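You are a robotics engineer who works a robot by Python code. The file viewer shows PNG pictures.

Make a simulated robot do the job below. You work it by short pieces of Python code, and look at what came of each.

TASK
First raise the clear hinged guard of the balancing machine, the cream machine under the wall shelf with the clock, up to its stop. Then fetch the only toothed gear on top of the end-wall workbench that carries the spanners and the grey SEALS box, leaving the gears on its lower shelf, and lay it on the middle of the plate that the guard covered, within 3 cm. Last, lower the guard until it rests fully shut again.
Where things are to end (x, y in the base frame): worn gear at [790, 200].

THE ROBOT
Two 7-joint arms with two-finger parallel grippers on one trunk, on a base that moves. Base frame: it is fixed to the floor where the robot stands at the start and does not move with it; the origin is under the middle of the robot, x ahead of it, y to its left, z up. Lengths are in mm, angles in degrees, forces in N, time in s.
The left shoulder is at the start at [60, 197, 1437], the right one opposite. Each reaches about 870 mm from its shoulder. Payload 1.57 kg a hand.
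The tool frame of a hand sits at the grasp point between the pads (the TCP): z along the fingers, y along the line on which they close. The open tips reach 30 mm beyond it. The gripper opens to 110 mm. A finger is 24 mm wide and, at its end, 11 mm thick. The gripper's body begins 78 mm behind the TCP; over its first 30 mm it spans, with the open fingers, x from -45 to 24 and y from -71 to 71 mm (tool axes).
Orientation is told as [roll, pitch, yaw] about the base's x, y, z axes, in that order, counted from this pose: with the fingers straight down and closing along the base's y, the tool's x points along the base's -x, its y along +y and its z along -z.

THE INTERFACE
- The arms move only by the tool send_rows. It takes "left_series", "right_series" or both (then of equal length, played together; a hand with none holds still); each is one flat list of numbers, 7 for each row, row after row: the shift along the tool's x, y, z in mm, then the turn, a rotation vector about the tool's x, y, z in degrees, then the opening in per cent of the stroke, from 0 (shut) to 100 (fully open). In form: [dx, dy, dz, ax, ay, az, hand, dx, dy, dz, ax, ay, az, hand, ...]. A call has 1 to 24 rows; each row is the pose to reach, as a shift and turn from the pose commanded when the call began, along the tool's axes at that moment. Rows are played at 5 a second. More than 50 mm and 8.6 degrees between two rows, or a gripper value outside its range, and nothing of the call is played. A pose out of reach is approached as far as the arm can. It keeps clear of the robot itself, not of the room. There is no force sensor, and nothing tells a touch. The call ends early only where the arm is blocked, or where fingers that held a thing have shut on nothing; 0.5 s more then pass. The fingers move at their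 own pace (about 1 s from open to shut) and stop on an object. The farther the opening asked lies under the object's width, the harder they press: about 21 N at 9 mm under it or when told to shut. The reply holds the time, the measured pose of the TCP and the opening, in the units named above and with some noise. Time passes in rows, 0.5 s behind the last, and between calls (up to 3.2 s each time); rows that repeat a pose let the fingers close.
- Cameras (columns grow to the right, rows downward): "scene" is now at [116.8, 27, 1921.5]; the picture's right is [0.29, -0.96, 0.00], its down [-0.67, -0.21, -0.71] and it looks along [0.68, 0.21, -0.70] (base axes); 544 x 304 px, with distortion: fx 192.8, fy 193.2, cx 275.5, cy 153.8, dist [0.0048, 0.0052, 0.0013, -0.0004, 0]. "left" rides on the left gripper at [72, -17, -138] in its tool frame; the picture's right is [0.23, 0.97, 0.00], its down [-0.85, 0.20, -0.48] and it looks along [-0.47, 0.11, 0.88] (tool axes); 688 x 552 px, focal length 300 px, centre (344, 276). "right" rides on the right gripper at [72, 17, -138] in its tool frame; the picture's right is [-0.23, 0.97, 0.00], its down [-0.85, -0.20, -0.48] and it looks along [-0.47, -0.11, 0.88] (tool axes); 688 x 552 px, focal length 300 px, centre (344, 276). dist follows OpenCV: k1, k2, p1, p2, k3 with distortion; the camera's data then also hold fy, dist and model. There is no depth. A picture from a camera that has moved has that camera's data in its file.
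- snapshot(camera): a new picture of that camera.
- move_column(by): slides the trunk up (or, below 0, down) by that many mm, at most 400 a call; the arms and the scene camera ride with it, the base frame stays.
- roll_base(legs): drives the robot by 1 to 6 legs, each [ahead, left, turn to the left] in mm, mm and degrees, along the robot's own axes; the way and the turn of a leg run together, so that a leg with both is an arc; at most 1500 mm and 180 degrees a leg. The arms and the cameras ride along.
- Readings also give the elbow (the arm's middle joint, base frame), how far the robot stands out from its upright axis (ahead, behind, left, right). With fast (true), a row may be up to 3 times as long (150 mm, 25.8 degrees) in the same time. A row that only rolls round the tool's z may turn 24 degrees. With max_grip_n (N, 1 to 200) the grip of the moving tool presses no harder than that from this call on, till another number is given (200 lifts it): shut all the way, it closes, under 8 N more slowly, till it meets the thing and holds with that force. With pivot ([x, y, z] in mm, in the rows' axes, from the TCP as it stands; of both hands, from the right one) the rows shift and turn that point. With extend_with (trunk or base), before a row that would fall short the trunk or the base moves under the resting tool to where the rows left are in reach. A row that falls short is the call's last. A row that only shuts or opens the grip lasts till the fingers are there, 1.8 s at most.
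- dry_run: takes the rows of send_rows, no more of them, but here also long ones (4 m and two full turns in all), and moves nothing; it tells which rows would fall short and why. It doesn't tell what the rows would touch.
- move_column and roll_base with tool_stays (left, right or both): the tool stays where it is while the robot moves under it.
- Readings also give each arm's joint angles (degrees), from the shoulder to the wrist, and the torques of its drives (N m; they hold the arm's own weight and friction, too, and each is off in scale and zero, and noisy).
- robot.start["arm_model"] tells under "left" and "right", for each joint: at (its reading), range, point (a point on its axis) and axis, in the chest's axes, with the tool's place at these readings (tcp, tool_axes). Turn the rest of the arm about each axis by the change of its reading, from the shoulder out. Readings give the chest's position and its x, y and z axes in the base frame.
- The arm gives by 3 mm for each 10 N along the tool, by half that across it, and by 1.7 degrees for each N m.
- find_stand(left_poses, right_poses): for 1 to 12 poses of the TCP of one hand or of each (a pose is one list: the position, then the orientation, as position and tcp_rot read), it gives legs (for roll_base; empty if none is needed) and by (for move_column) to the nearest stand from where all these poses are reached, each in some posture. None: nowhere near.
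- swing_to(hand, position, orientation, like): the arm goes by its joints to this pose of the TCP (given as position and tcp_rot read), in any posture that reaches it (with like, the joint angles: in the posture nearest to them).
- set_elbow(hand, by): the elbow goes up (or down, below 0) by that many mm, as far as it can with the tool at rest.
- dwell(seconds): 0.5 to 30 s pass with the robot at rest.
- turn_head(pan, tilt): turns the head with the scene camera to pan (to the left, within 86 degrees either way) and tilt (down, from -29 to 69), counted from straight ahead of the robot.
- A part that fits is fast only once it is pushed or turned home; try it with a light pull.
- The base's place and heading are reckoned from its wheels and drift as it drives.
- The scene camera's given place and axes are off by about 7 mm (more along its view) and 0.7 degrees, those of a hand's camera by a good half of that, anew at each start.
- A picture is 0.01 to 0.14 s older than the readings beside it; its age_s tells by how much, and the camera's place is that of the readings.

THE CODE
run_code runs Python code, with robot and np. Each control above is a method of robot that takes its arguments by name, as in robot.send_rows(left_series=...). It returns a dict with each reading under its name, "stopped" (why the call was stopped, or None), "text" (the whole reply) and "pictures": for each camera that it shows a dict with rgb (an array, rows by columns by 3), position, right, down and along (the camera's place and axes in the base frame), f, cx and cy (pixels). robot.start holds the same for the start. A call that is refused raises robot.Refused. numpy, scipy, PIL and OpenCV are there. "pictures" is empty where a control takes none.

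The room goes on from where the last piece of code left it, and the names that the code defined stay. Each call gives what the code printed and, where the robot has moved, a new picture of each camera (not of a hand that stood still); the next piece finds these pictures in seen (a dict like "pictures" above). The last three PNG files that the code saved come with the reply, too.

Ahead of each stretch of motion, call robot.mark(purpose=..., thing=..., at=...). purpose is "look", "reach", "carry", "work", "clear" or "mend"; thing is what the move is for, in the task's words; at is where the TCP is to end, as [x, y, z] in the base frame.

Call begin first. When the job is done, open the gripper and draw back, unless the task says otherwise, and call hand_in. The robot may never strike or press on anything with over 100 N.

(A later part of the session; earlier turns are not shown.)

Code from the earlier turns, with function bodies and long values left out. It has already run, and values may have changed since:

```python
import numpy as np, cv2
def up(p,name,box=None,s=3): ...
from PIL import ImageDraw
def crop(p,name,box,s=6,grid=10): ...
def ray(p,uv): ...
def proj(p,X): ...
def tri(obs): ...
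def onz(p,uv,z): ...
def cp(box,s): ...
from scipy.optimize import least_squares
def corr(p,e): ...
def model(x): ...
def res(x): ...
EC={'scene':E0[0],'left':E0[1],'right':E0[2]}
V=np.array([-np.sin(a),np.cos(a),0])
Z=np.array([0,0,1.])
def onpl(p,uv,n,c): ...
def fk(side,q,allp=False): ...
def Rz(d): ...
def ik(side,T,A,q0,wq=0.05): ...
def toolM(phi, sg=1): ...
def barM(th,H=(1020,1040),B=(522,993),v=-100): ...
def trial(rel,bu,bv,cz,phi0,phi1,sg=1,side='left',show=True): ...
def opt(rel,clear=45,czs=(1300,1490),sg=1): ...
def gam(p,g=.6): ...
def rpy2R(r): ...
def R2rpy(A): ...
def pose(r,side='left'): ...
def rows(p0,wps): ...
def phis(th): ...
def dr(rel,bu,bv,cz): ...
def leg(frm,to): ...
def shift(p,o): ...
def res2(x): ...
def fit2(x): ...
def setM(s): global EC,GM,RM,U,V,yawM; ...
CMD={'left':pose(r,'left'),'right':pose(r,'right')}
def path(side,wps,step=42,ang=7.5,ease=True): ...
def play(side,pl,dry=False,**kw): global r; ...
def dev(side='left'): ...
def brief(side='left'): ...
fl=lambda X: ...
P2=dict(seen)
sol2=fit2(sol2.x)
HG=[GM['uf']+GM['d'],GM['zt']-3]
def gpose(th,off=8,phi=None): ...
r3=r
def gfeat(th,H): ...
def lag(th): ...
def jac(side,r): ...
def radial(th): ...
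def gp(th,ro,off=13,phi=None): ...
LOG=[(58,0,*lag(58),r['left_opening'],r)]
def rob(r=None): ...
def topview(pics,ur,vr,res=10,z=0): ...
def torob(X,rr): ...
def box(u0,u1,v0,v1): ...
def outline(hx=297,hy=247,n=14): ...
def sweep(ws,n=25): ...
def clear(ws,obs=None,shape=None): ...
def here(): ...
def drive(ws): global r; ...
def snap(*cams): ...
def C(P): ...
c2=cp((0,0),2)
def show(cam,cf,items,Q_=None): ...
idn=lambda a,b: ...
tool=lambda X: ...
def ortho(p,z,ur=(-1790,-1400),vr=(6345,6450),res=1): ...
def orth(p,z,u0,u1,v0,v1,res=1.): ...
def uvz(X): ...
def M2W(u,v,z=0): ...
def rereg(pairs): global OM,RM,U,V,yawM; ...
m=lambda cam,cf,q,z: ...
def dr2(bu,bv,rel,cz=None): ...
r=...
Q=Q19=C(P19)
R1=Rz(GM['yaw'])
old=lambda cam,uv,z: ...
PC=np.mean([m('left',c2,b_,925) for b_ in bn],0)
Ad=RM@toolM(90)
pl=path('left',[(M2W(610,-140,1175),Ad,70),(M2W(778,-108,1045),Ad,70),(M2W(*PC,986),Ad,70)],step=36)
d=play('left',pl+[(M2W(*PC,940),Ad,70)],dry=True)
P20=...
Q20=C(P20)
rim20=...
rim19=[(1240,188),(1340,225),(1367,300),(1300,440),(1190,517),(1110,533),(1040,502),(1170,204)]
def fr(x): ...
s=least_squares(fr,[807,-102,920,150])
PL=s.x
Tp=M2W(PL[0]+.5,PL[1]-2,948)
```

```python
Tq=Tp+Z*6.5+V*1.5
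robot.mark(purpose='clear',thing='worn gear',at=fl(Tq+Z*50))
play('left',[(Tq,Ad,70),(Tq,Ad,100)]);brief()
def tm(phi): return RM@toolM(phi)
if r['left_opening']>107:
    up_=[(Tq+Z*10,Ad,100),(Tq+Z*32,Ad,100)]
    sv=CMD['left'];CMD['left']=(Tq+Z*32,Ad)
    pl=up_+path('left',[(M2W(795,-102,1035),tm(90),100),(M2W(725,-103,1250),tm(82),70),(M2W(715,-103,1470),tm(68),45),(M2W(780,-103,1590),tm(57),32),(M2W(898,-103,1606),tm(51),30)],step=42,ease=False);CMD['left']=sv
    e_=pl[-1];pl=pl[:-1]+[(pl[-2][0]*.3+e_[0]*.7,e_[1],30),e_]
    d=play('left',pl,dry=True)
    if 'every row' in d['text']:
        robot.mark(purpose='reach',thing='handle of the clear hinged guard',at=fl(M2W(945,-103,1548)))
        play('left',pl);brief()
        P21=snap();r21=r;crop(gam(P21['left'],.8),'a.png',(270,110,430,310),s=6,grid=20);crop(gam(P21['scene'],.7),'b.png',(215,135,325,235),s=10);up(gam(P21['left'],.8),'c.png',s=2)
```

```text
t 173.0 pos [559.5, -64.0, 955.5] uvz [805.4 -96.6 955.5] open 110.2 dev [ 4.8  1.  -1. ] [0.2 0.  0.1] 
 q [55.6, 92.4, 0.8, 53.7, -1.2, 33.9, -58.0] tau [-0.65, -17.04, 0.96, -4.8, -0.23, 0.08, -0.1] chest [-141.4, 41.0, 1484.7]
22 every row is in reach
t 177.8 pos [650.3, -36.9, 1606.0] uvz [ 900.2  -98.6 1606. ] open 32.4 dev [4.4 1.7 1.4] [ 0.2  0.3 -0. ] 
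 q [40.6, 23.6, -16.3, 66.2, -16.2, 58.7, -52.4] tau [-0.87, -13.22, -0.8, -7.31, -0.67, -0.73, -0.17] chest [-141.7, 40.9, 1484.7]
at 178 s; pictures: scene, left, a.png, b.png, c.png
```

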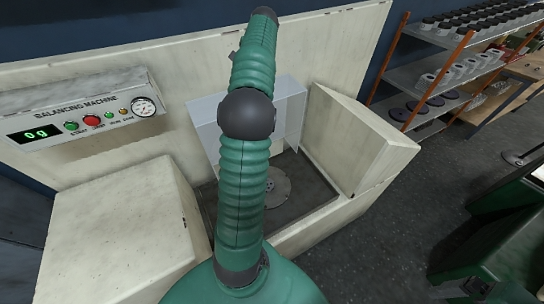

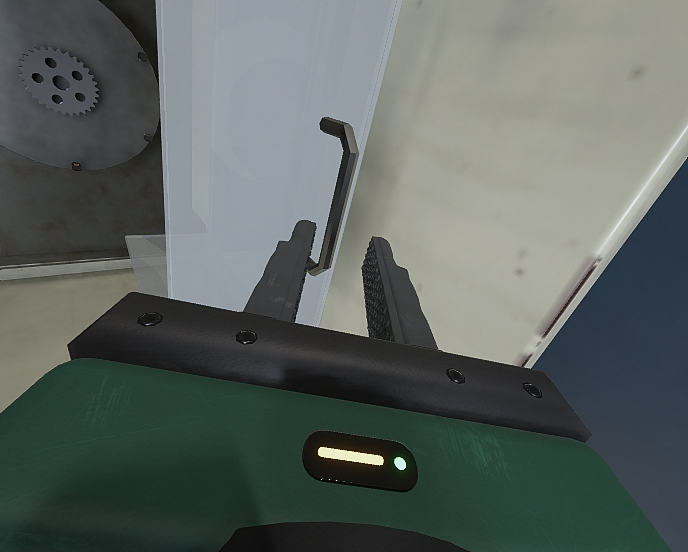

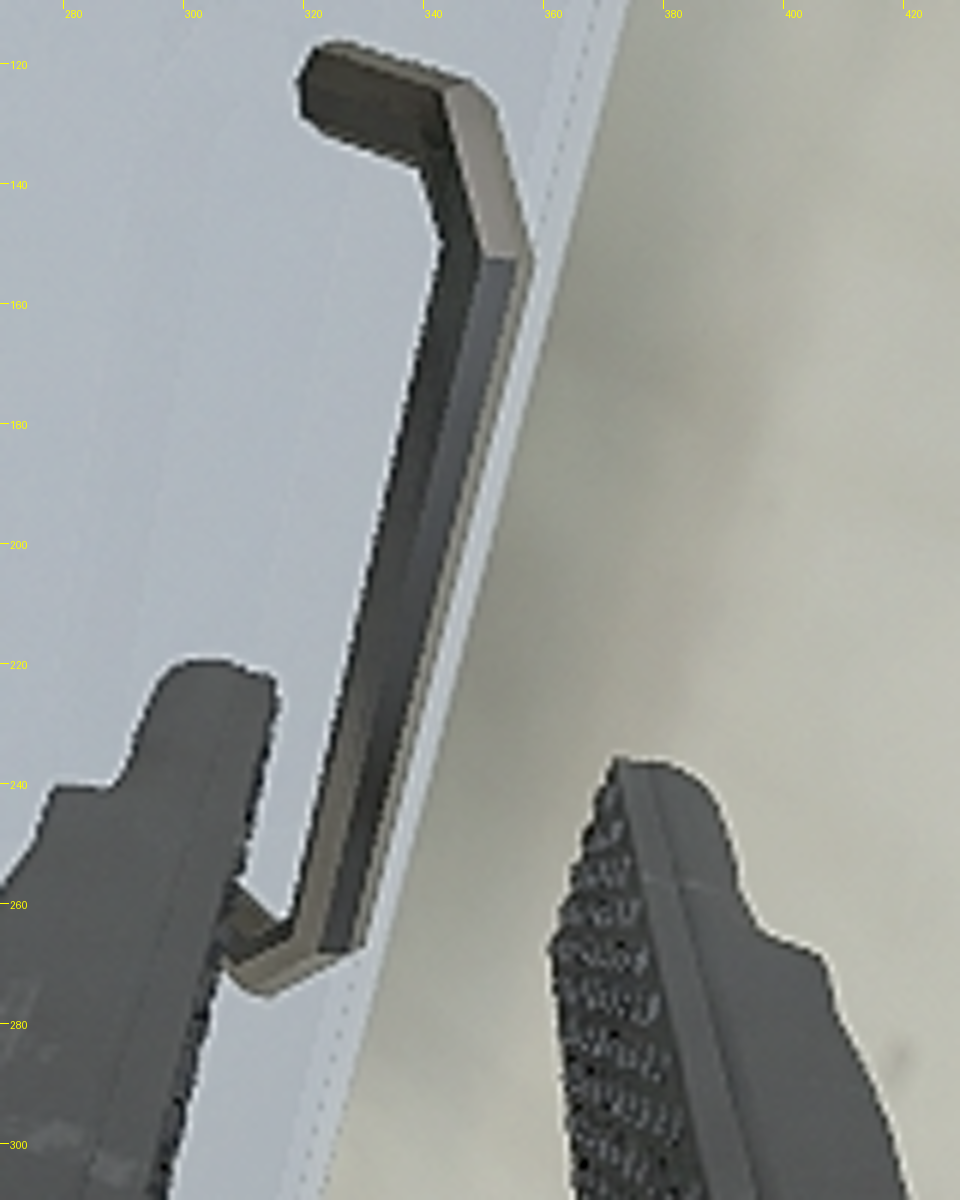

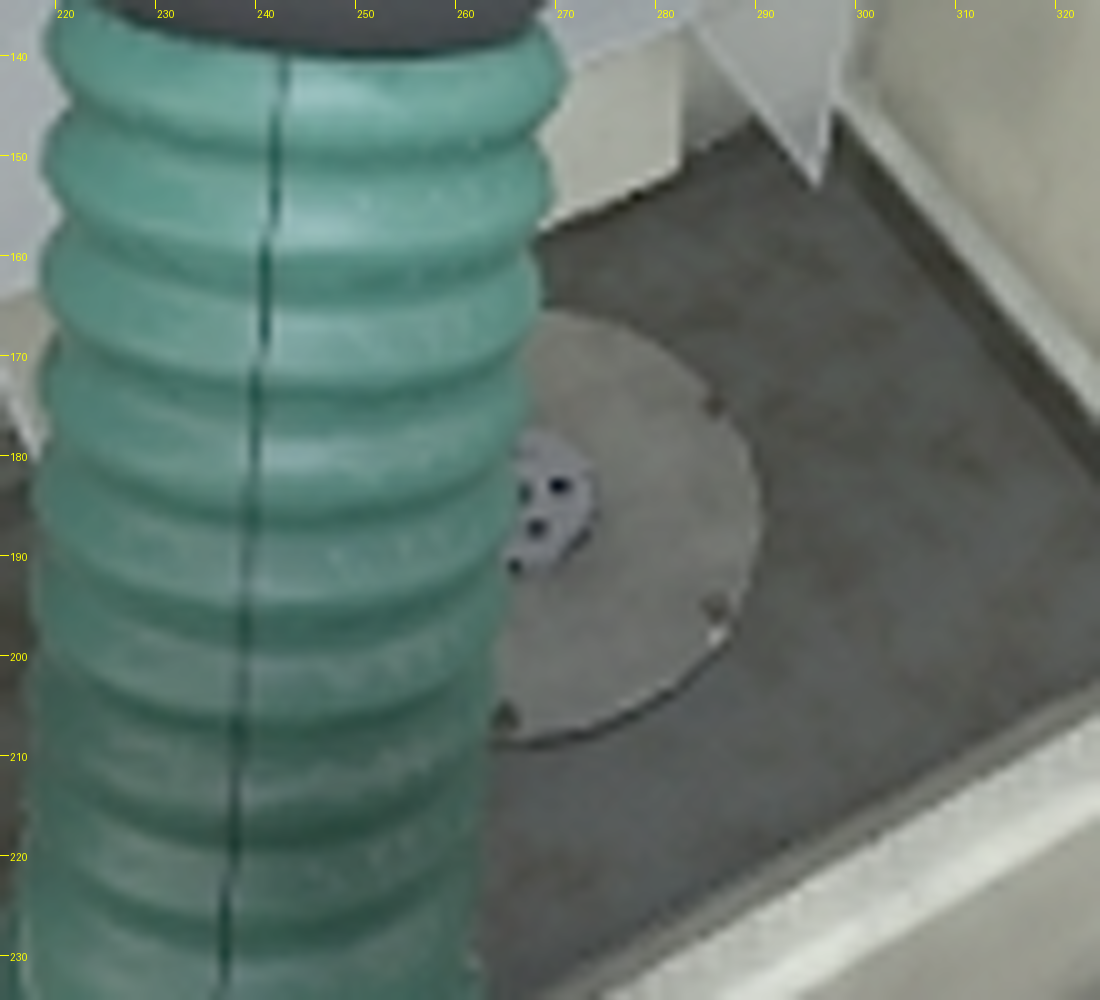

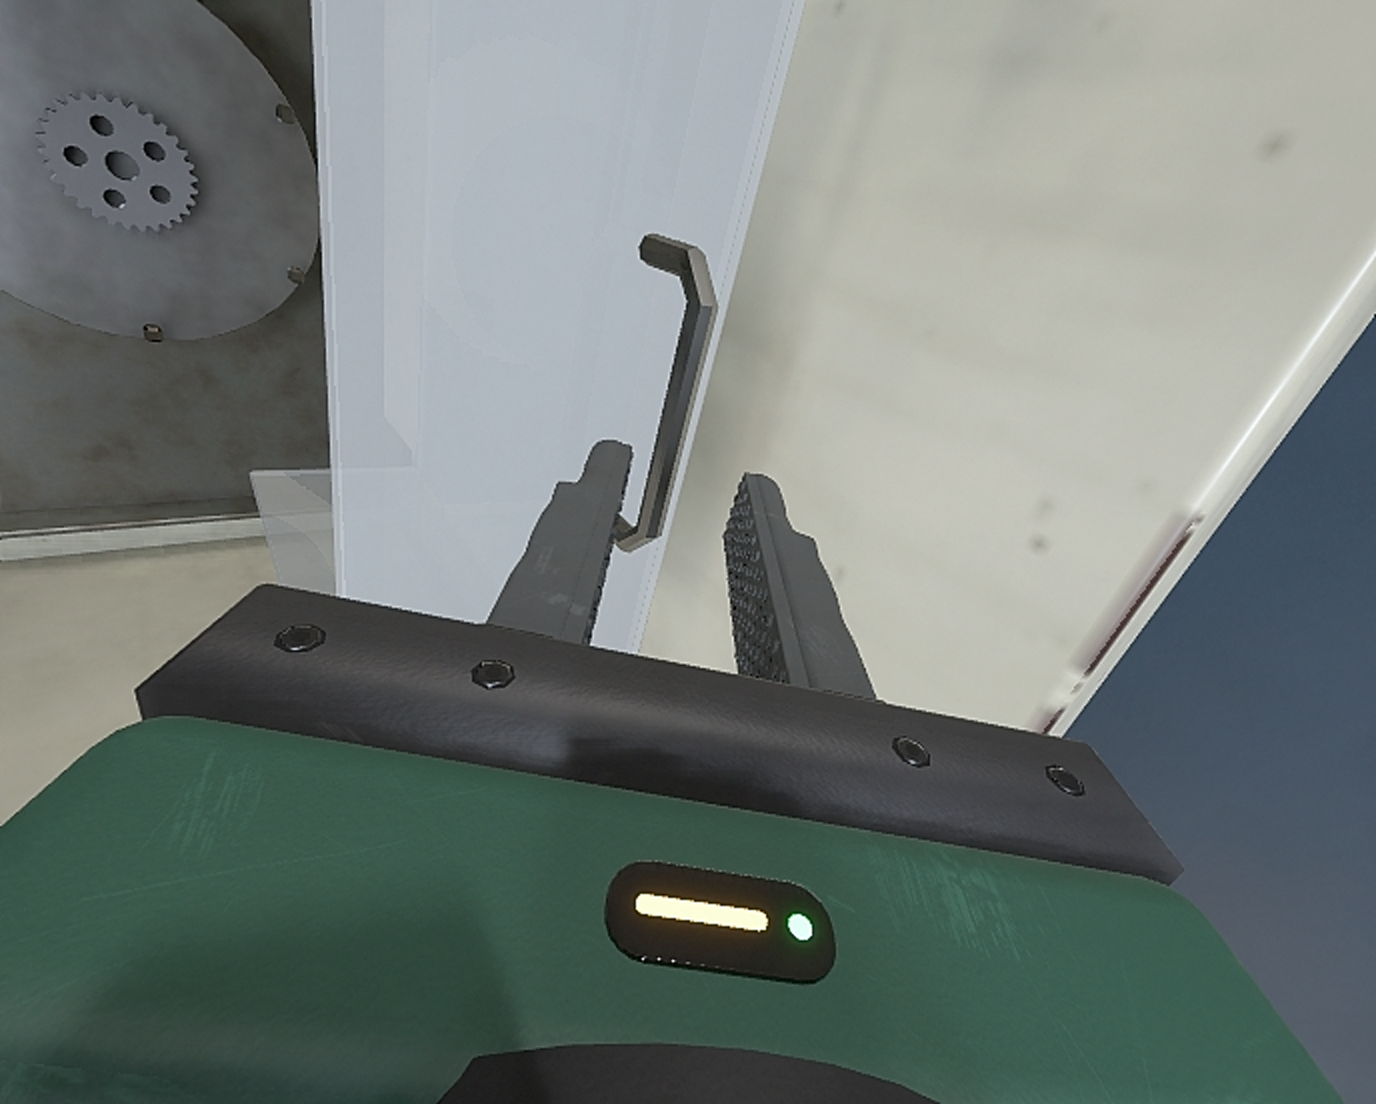

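```python
Q21=C(P21);q=Q21['left']
rim=np.array([uvz(onz(q,c2(*p),923))[:2] for p in[(0,291),(80,325),(200,339),(260,320),(316,240),(312,170),(250,65),(180,3)]])
s=least_squares(lambda x:np.linalg.norm(rim-x[:2],axis=1)-x[2],[805,-100,149]);g=uvz(onz(q,c2(122,165),938))[:2];print('plate',s.x,'gear',g,'off',g-s.x[:2])
c6=cp((270,110),6)
def barfit(q,pl_,pr_,Vv):
    s=least_squares(lambda X:np.r_[proj(q,X+Vv*47.9)-c6(*pl_),proj(q,X-Vv*47.9)-c6(*pr_)],q['position']+230*q['along']);return s.x,s.fun
X1,e=barfit(q,(488,254),(329,932),V);T,A=pose(r21);print('bar open',uvz(X1),e,'tool',A.T@(X1-T))
X0,e=barfit(corr(P2['left'],EC['left']),(508,260),(341,968),R1[:,1]);print('bar shut',R1.T@X0,e)
b0=(R1.T@X0)[[0,2]];b1=uvz(X1)[[0,2]]
print('radii',np.linalg.norm(b0-HG),np.linalg.norm(b1-HG))
for th,ro,lt,lr,op,rr in [(24,0,0,0,0,r3)]+LOG[::3]:
    T_,A_=pose(rr);t=(R1.T@T_)[[0,2]]-HG;z=(R1.T@A_[:,2])[[0,2]];Rr=np.linalg.norm(b0-HG)
    print(th,'bar depth if hinge right',round(-t@z-np.sqrt((t@z)**2-t@t+Rr**2),1))
```

```text
plate [ 803.4 -104.9  144.3] gear [801.5 -98.3] off [-1.8  6.7]
bar open [ 953.9 -100.8 1529.2] [-0.1 -0.   0.1  0. ] tool [-2.7 -6.3 93.5]
bar shut [ 522.5 -102.6  982. ] [ 0.3  0.1 -0.3 -0.1]
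radii 503.17934450429266 505.6872501185382
24 bar depth if hinge right 12.2
58 bar depth if hinge right 19.5
62.800000000000004 bar depth if hinge right 19.7
67.6 bar depth if hinge right 21.6
72.39999999999998 bar depth if hinge right 21.3
77.19999999999996 bar depth if hinge right 22.2
81.99999999999994 bar depth if hinge right 22.8
86.79999999999993 bar depth if hinge right 24.9
at 178 s; pictures: none, as the robot has not moved
```

```python
CMD['left']=(pose(r21)[0],CMD['left'][1])
HG=[1023.5,1032.];BG=[523.4,983.];TH1=87.8;VC=-102.
def ph2(th): return np.interp(th,[0,20,45,70,TH1],[42,53,59,58,51])
def gq(th,ro=0):
    A=toolM(ph2(th));off=7+.095*((ph2(th)-th)-(51-TH1))
    return M2W(*(barM(th,HG,BG,VC)-off*A[:,2]))+ro*radial(th),RM@A
T,A=gq(TH1)
d=play('left',[(*gq(th),0) for th in np.linspace(TH1,-1,23)],dry=True)
if 'every row' in d['text']:
    robot.mark(purpose='reach',thing='handle of the clear hinged guard',at=fl(T))
    play('left',path('left',[(T-40*A[:,2],A,25),(T,A,25)],step=25)+[(T,A,25),(T,A,0)]);brief()
    if 9<r['left_opening']<14 and not r['stopped']:
        robot.mark(purpose='work',thing='clear hinged guard',at=fl(gq(0)[0]))
        play('left',[(*gq(th),0) for th in(86.5,84,80.5,77,73,69,65,61,57,53,49,46,44)]);TH=44;brief();print(lag(TH))
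```

```text
23 every row is in reach
t 180.1 pos [698.5, -25.1, 1535.4] uvz [ 949.7 -102.  1535.4] open 11.7 dev [-0.  -0.9 -0.9] [-0.1  0.2 -0.1] 
 q [44.8, 32.6, -15.9, 65.3, -14.1, 49.6, -52.9] tau [-0.44, -13.83, -0.68, -5.57, -0.4, -0.01, -0.16] chest [-141.7, 40.6, 1484.7]
t 183.3 pos [387.7, -124.4, 1355.2] uvz [ 623.4 -101.6 1355.2] open 11.8 dev [ 0.4  0.3 -0.8] [-0.1  0.  -0. ] 
 q [8.8, 9.3, -13.6, 133.5, -51.0, 34.2, 17.1] tau [-1.8, -7.04, 1.29, -5.28, -0.37, -0.19, -0.09] chest [-142.1, 43.0, 1486.2]
(-0.6, 0.7)
at 183 s; pictures: scene, left
```

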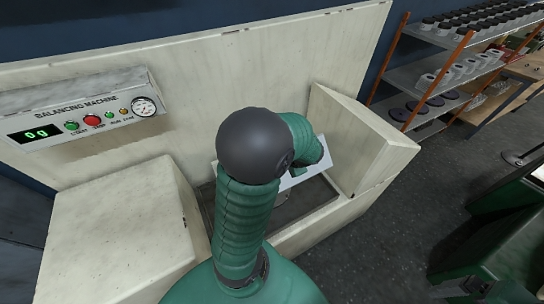

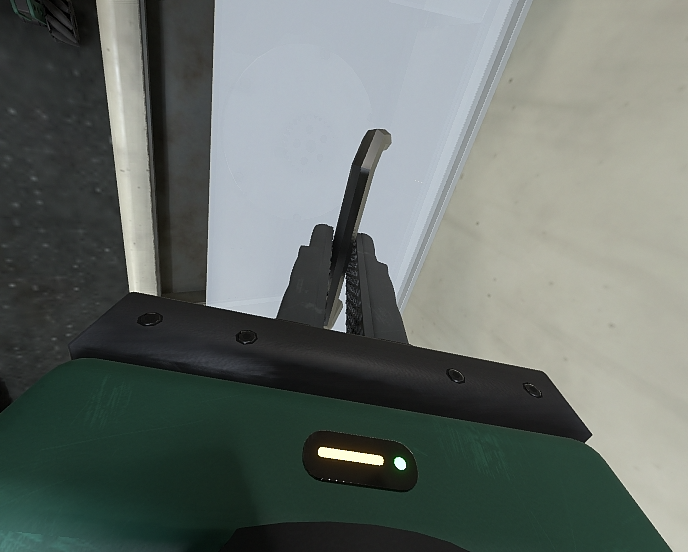

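```python
play('left',[(*gq(th,.8),0) for th in(42,38.5,35,31,27,23,19,15,11.5,8,5,3,1.5,.4,-.5)]);TH=-.5;brief();print(lag(TH))
```

```text
t 186.7 pos [281.1, -156.8, 991.3] uvz [512.  -99.9 991.3] open 11.7 dev [ 2.1  2.1 -2.2] [-0.2  0.2 -0.1] 
 q [-20.0, 88.3, -7.2, 105.7, -87.4, 38.8, 108.2] tau [-1.43, -11.9, 3.08, 0.23, -0.12, -0.92, 0.03] chest [-143.2, 39.7, 1487.0]
(-3.0, -0.0)
at 187 s; pictures: scene, left
```

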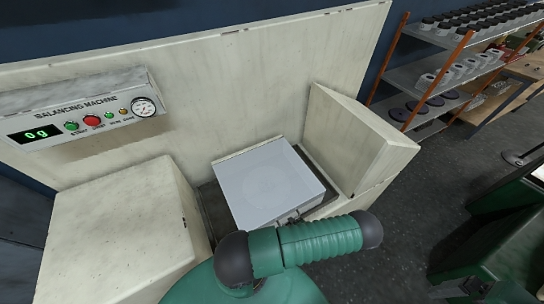

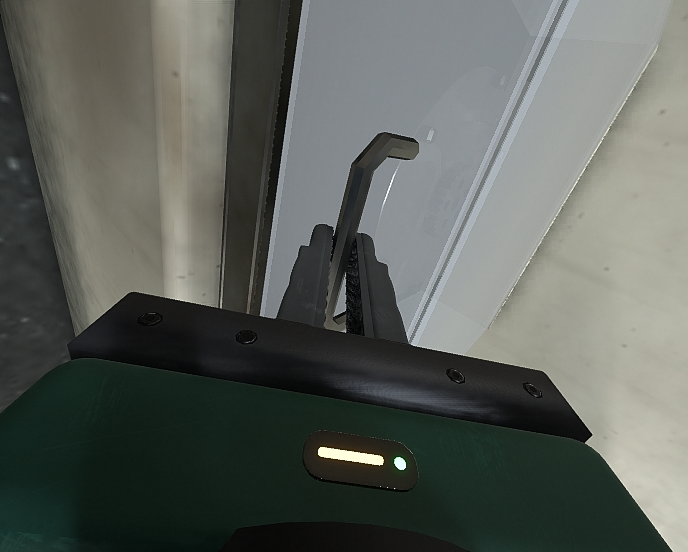

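```python
T,A=gq(-.2,.8);Te=M2W(425,-115,1120);Ae=tm(55)
robot.mark(purpose='clear',thing='clear hinged guard',at=fl(Te))
play('left',[(T,A,0),(T,A,25)]);brief()
pl=path('left',[(T-40*A[:,2],A,25),(T-75*A[:,2],A,50),(Te,Ae,100)],step=28)
d=play('left',pl,dry=True)
if 'every row' in d['text'] and r['left_opening']>22:
    play('left',pl);brief()
P22=snap();r22=r
up(gam(P22['left'],.9),'a.png',s=2);crop(P22['scene'],'b.png',(185,125,355,255),s=7);crop(P22['right'],'c.png',(460,0,688,260),s=4,grid=20);
```

```text
t 188.2 pos [280.4, -160.0, 990.6] uvz [ 510.3 -102.7  990.6] open 27.7 dev [-0.7 -1.3 -1.1] [-0.1  0.2 -0.3] 
 q [-20.1, 88.2, -7.2, 105.6, -87.5, 38.7, 108.3] tau [-0.77, -12.31, -1.43, 1.14, -0.04, 0.89, -0.15] chest [-145.1, 39.1, 1486.0]
7 every row is in reach
t 190.1 pos [200.3, -198.4, 1121.7] uvz [ 422.3 -114.8 1121.7] open 109.8 dev [ 0.2 -1.2 -2.9] [-0.2 -0.1 -0.1] 
 q [-17.1, 55.7, 2.6, 127.2, -79.5, 36.5, 96.0] tau [-0.36, -11.78, 0.45, -0.47, -0.09, 0.76, -0.22] chest [-142.9, 39.7, 1484.5]
at 190 s; pictures: scene, left, a.png, b.png, c.png
```

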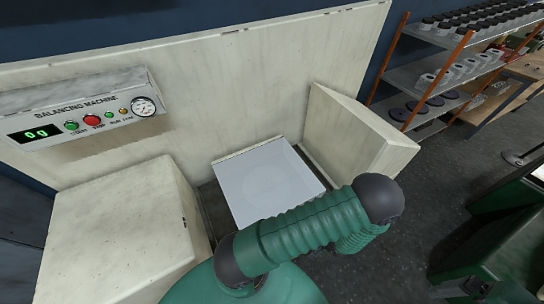

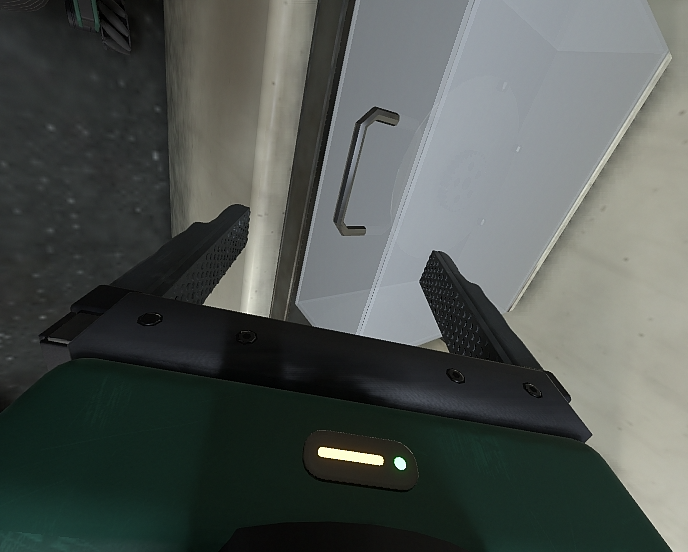

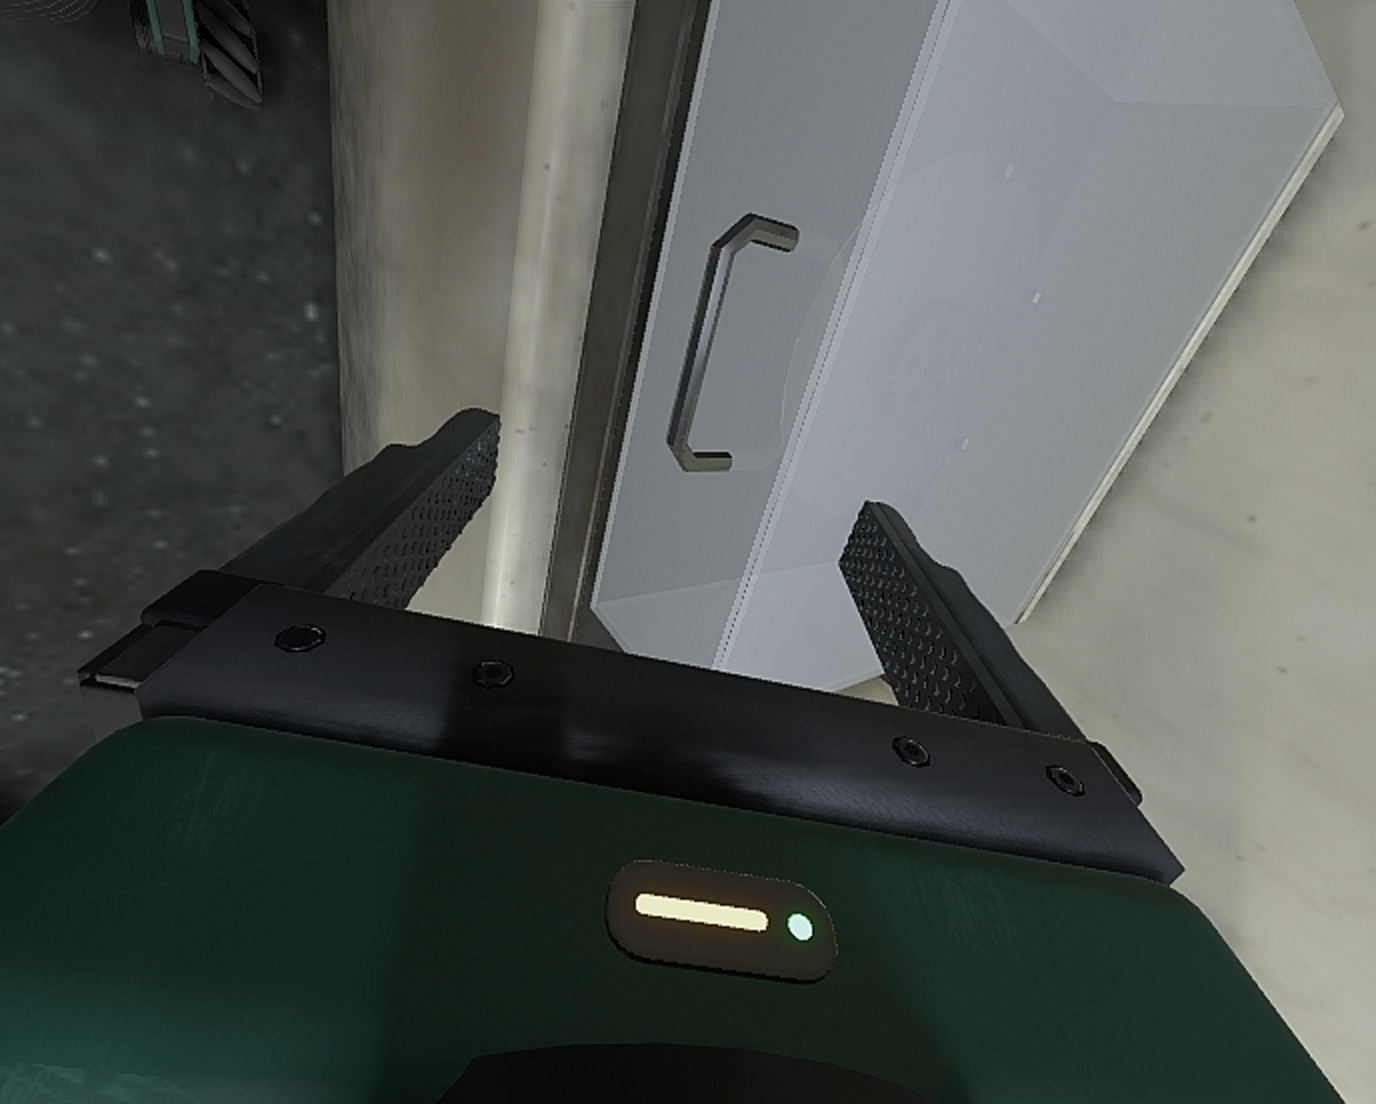

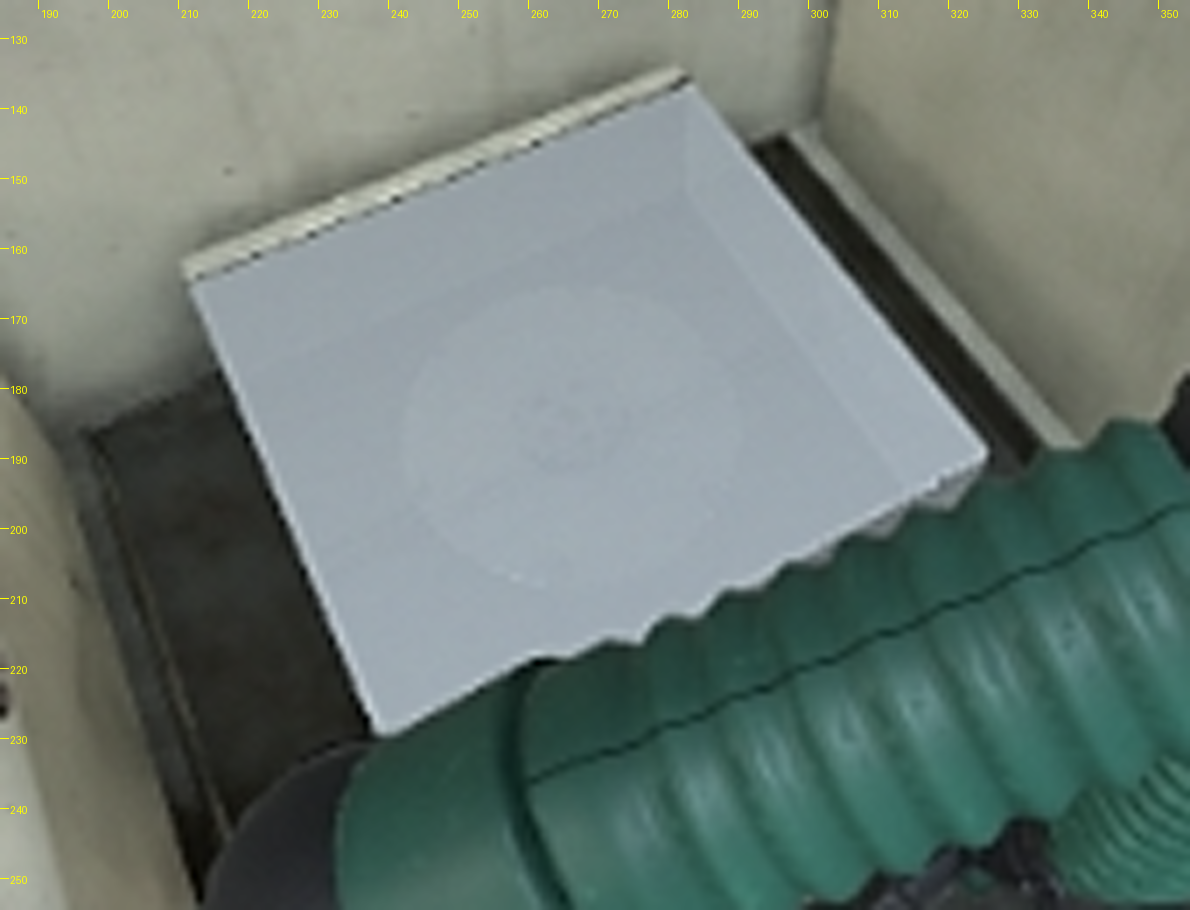

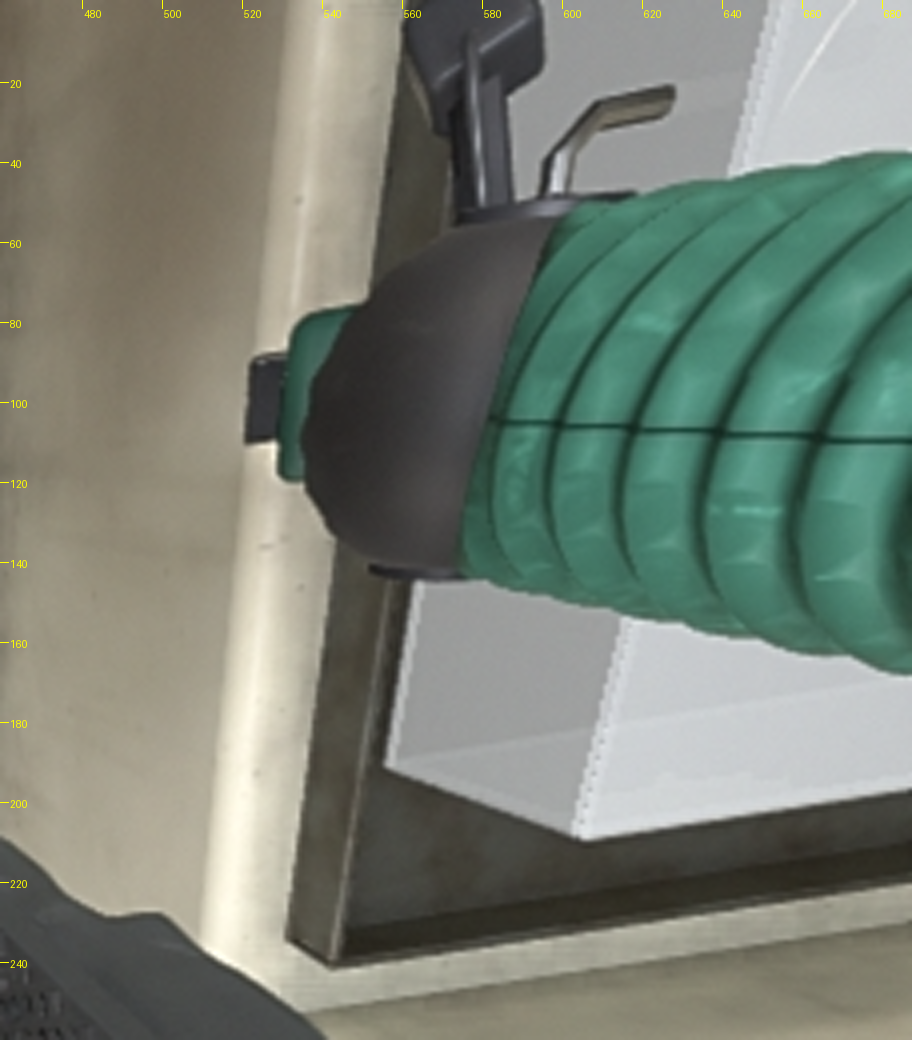

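```python
Q22=C(P22);M0={k:R1.T@X for k,X in model(sol2.x[:17]).items()}
ob={'hL':(787,238),'hR':(724,461),'barL':(723,251),'barR':(677,444),'bFR':(590,607),'tBL':(1339,103),'tBR':(1015,623)}
def f(x):
    o=[]
    for k,uv in ob.items():
        p=M0[k];b=barM(x[0],HG,(p[0],p[2]),p[1]+x[2]);b[0]+=x[1];o+=list(proj(Q22['left'],M2W(*b))-c2(*uv))
    return np.array(o)
s=least_squares(f,[0,0,0]);print('angle',round(s.x[0],2),s.x[1:],s.fun)
print('gear',uvz(onz(Q22['left'],c2(925,358),938)),uvz(onz(Q22['scene'],cp((185,125),7)(571,425),938)),'plate',PL)
```

```text
angle -0.22 [-1.1  0.3] [ 0.7  1.2  0.7  0.2 -1.3  0.5 -0.9 -0.9  1.6  1.   1.  -1.7  0.4  0.7]
gear [783.  -95.7 938. ] [792.6 -97.3 938. ] plate [ 804.  -100.9  922.5  148.7]
at 190 s; pictures: none, as the robot has not moved
```

```python
for cam,bx,s_,nm in(('left',(400,110,530,250),8,'a.png'),('scene',(235,160,297,214),16,'b.png')):
    a=np.mean([robot.snapshot(camera=cam)['pictures'][cam]['rgb'].astype(np.float32) for i in range(4)],0)
    b=np.clip(128+9*(a-cv2.GaussianBlur(a,(0,0),12 if cam=='left' else 5)),0,255).astype(np.uint8)
    im=crop(b,nm,bx,s=s_);d=ImageDraw.Draw(im)
    for cx,cy,z,rad,col in((804,-100.9,923,148.7,'yellow'),(804,-100.9,938,50,'red'),(804,-100.9,938,0,'red')):
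        for t in np.linspace(0,2*np.pi,40):
            p=(proj(Q22[cam],M2W(cx+rad*np.cos(t),cy+rad*np.sin(t),z))-bx[:2]+.5)*s_;d.ellipse([p[0]-2,p[1]-2,p[0]+2,p[1]+2],fill=col)
    im.save(nm)
```

```text
at 190 s; pictures: a.png, b.png
```

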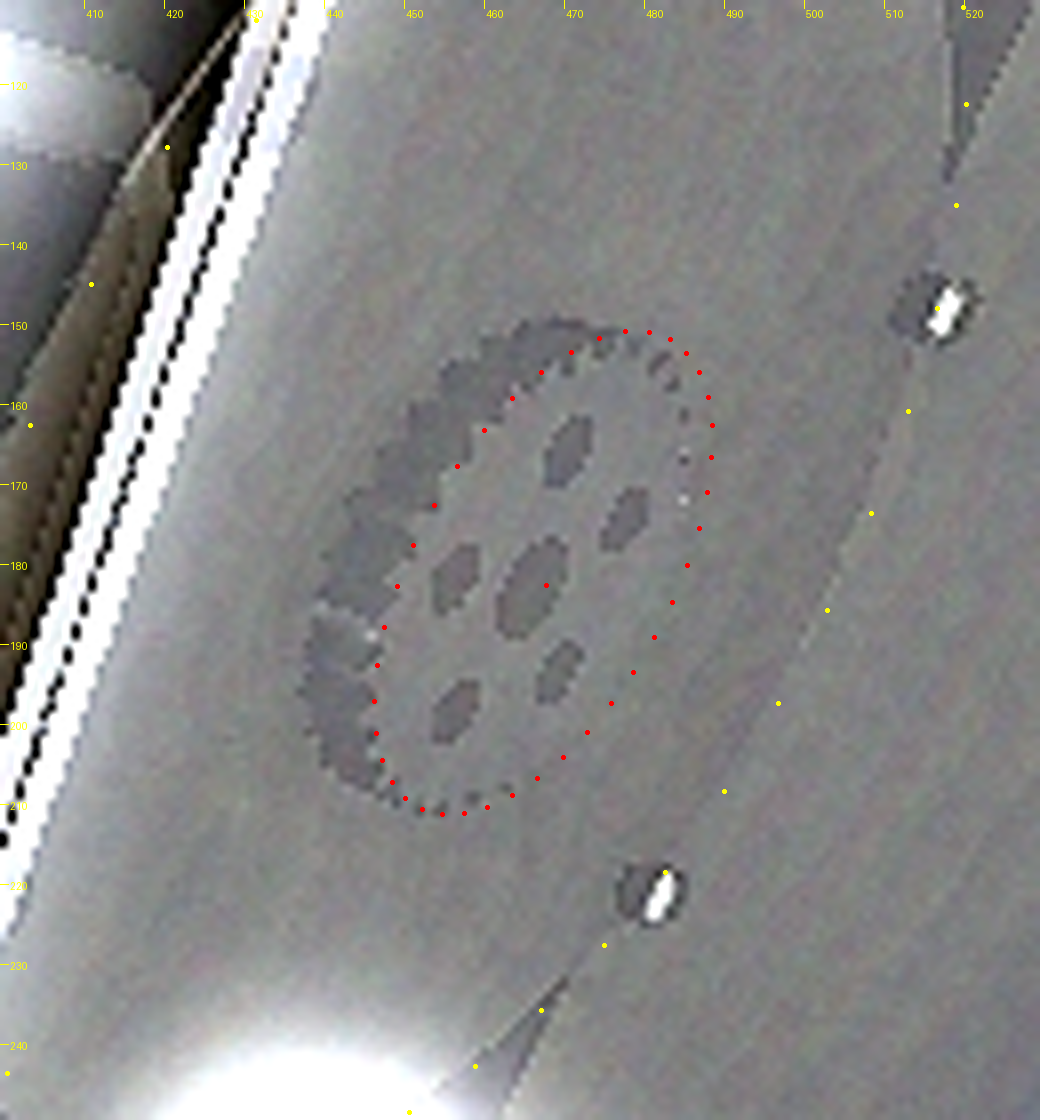

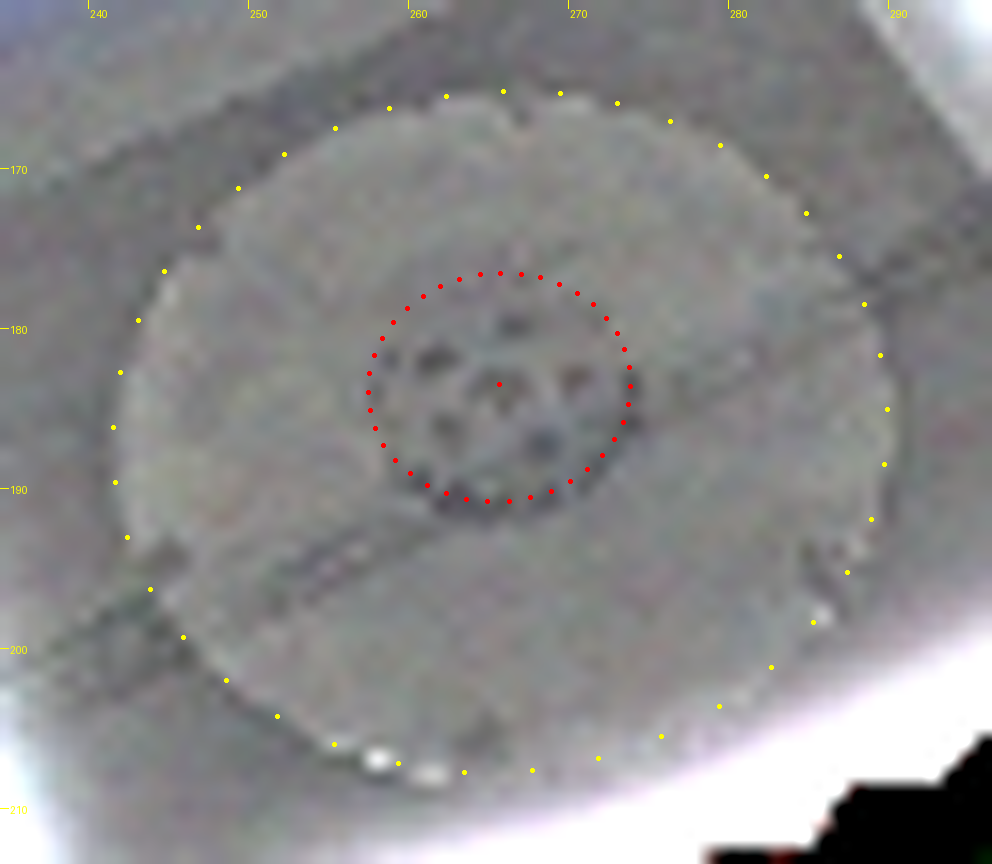

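Request:
hand_in()

```text
Handed in.
```

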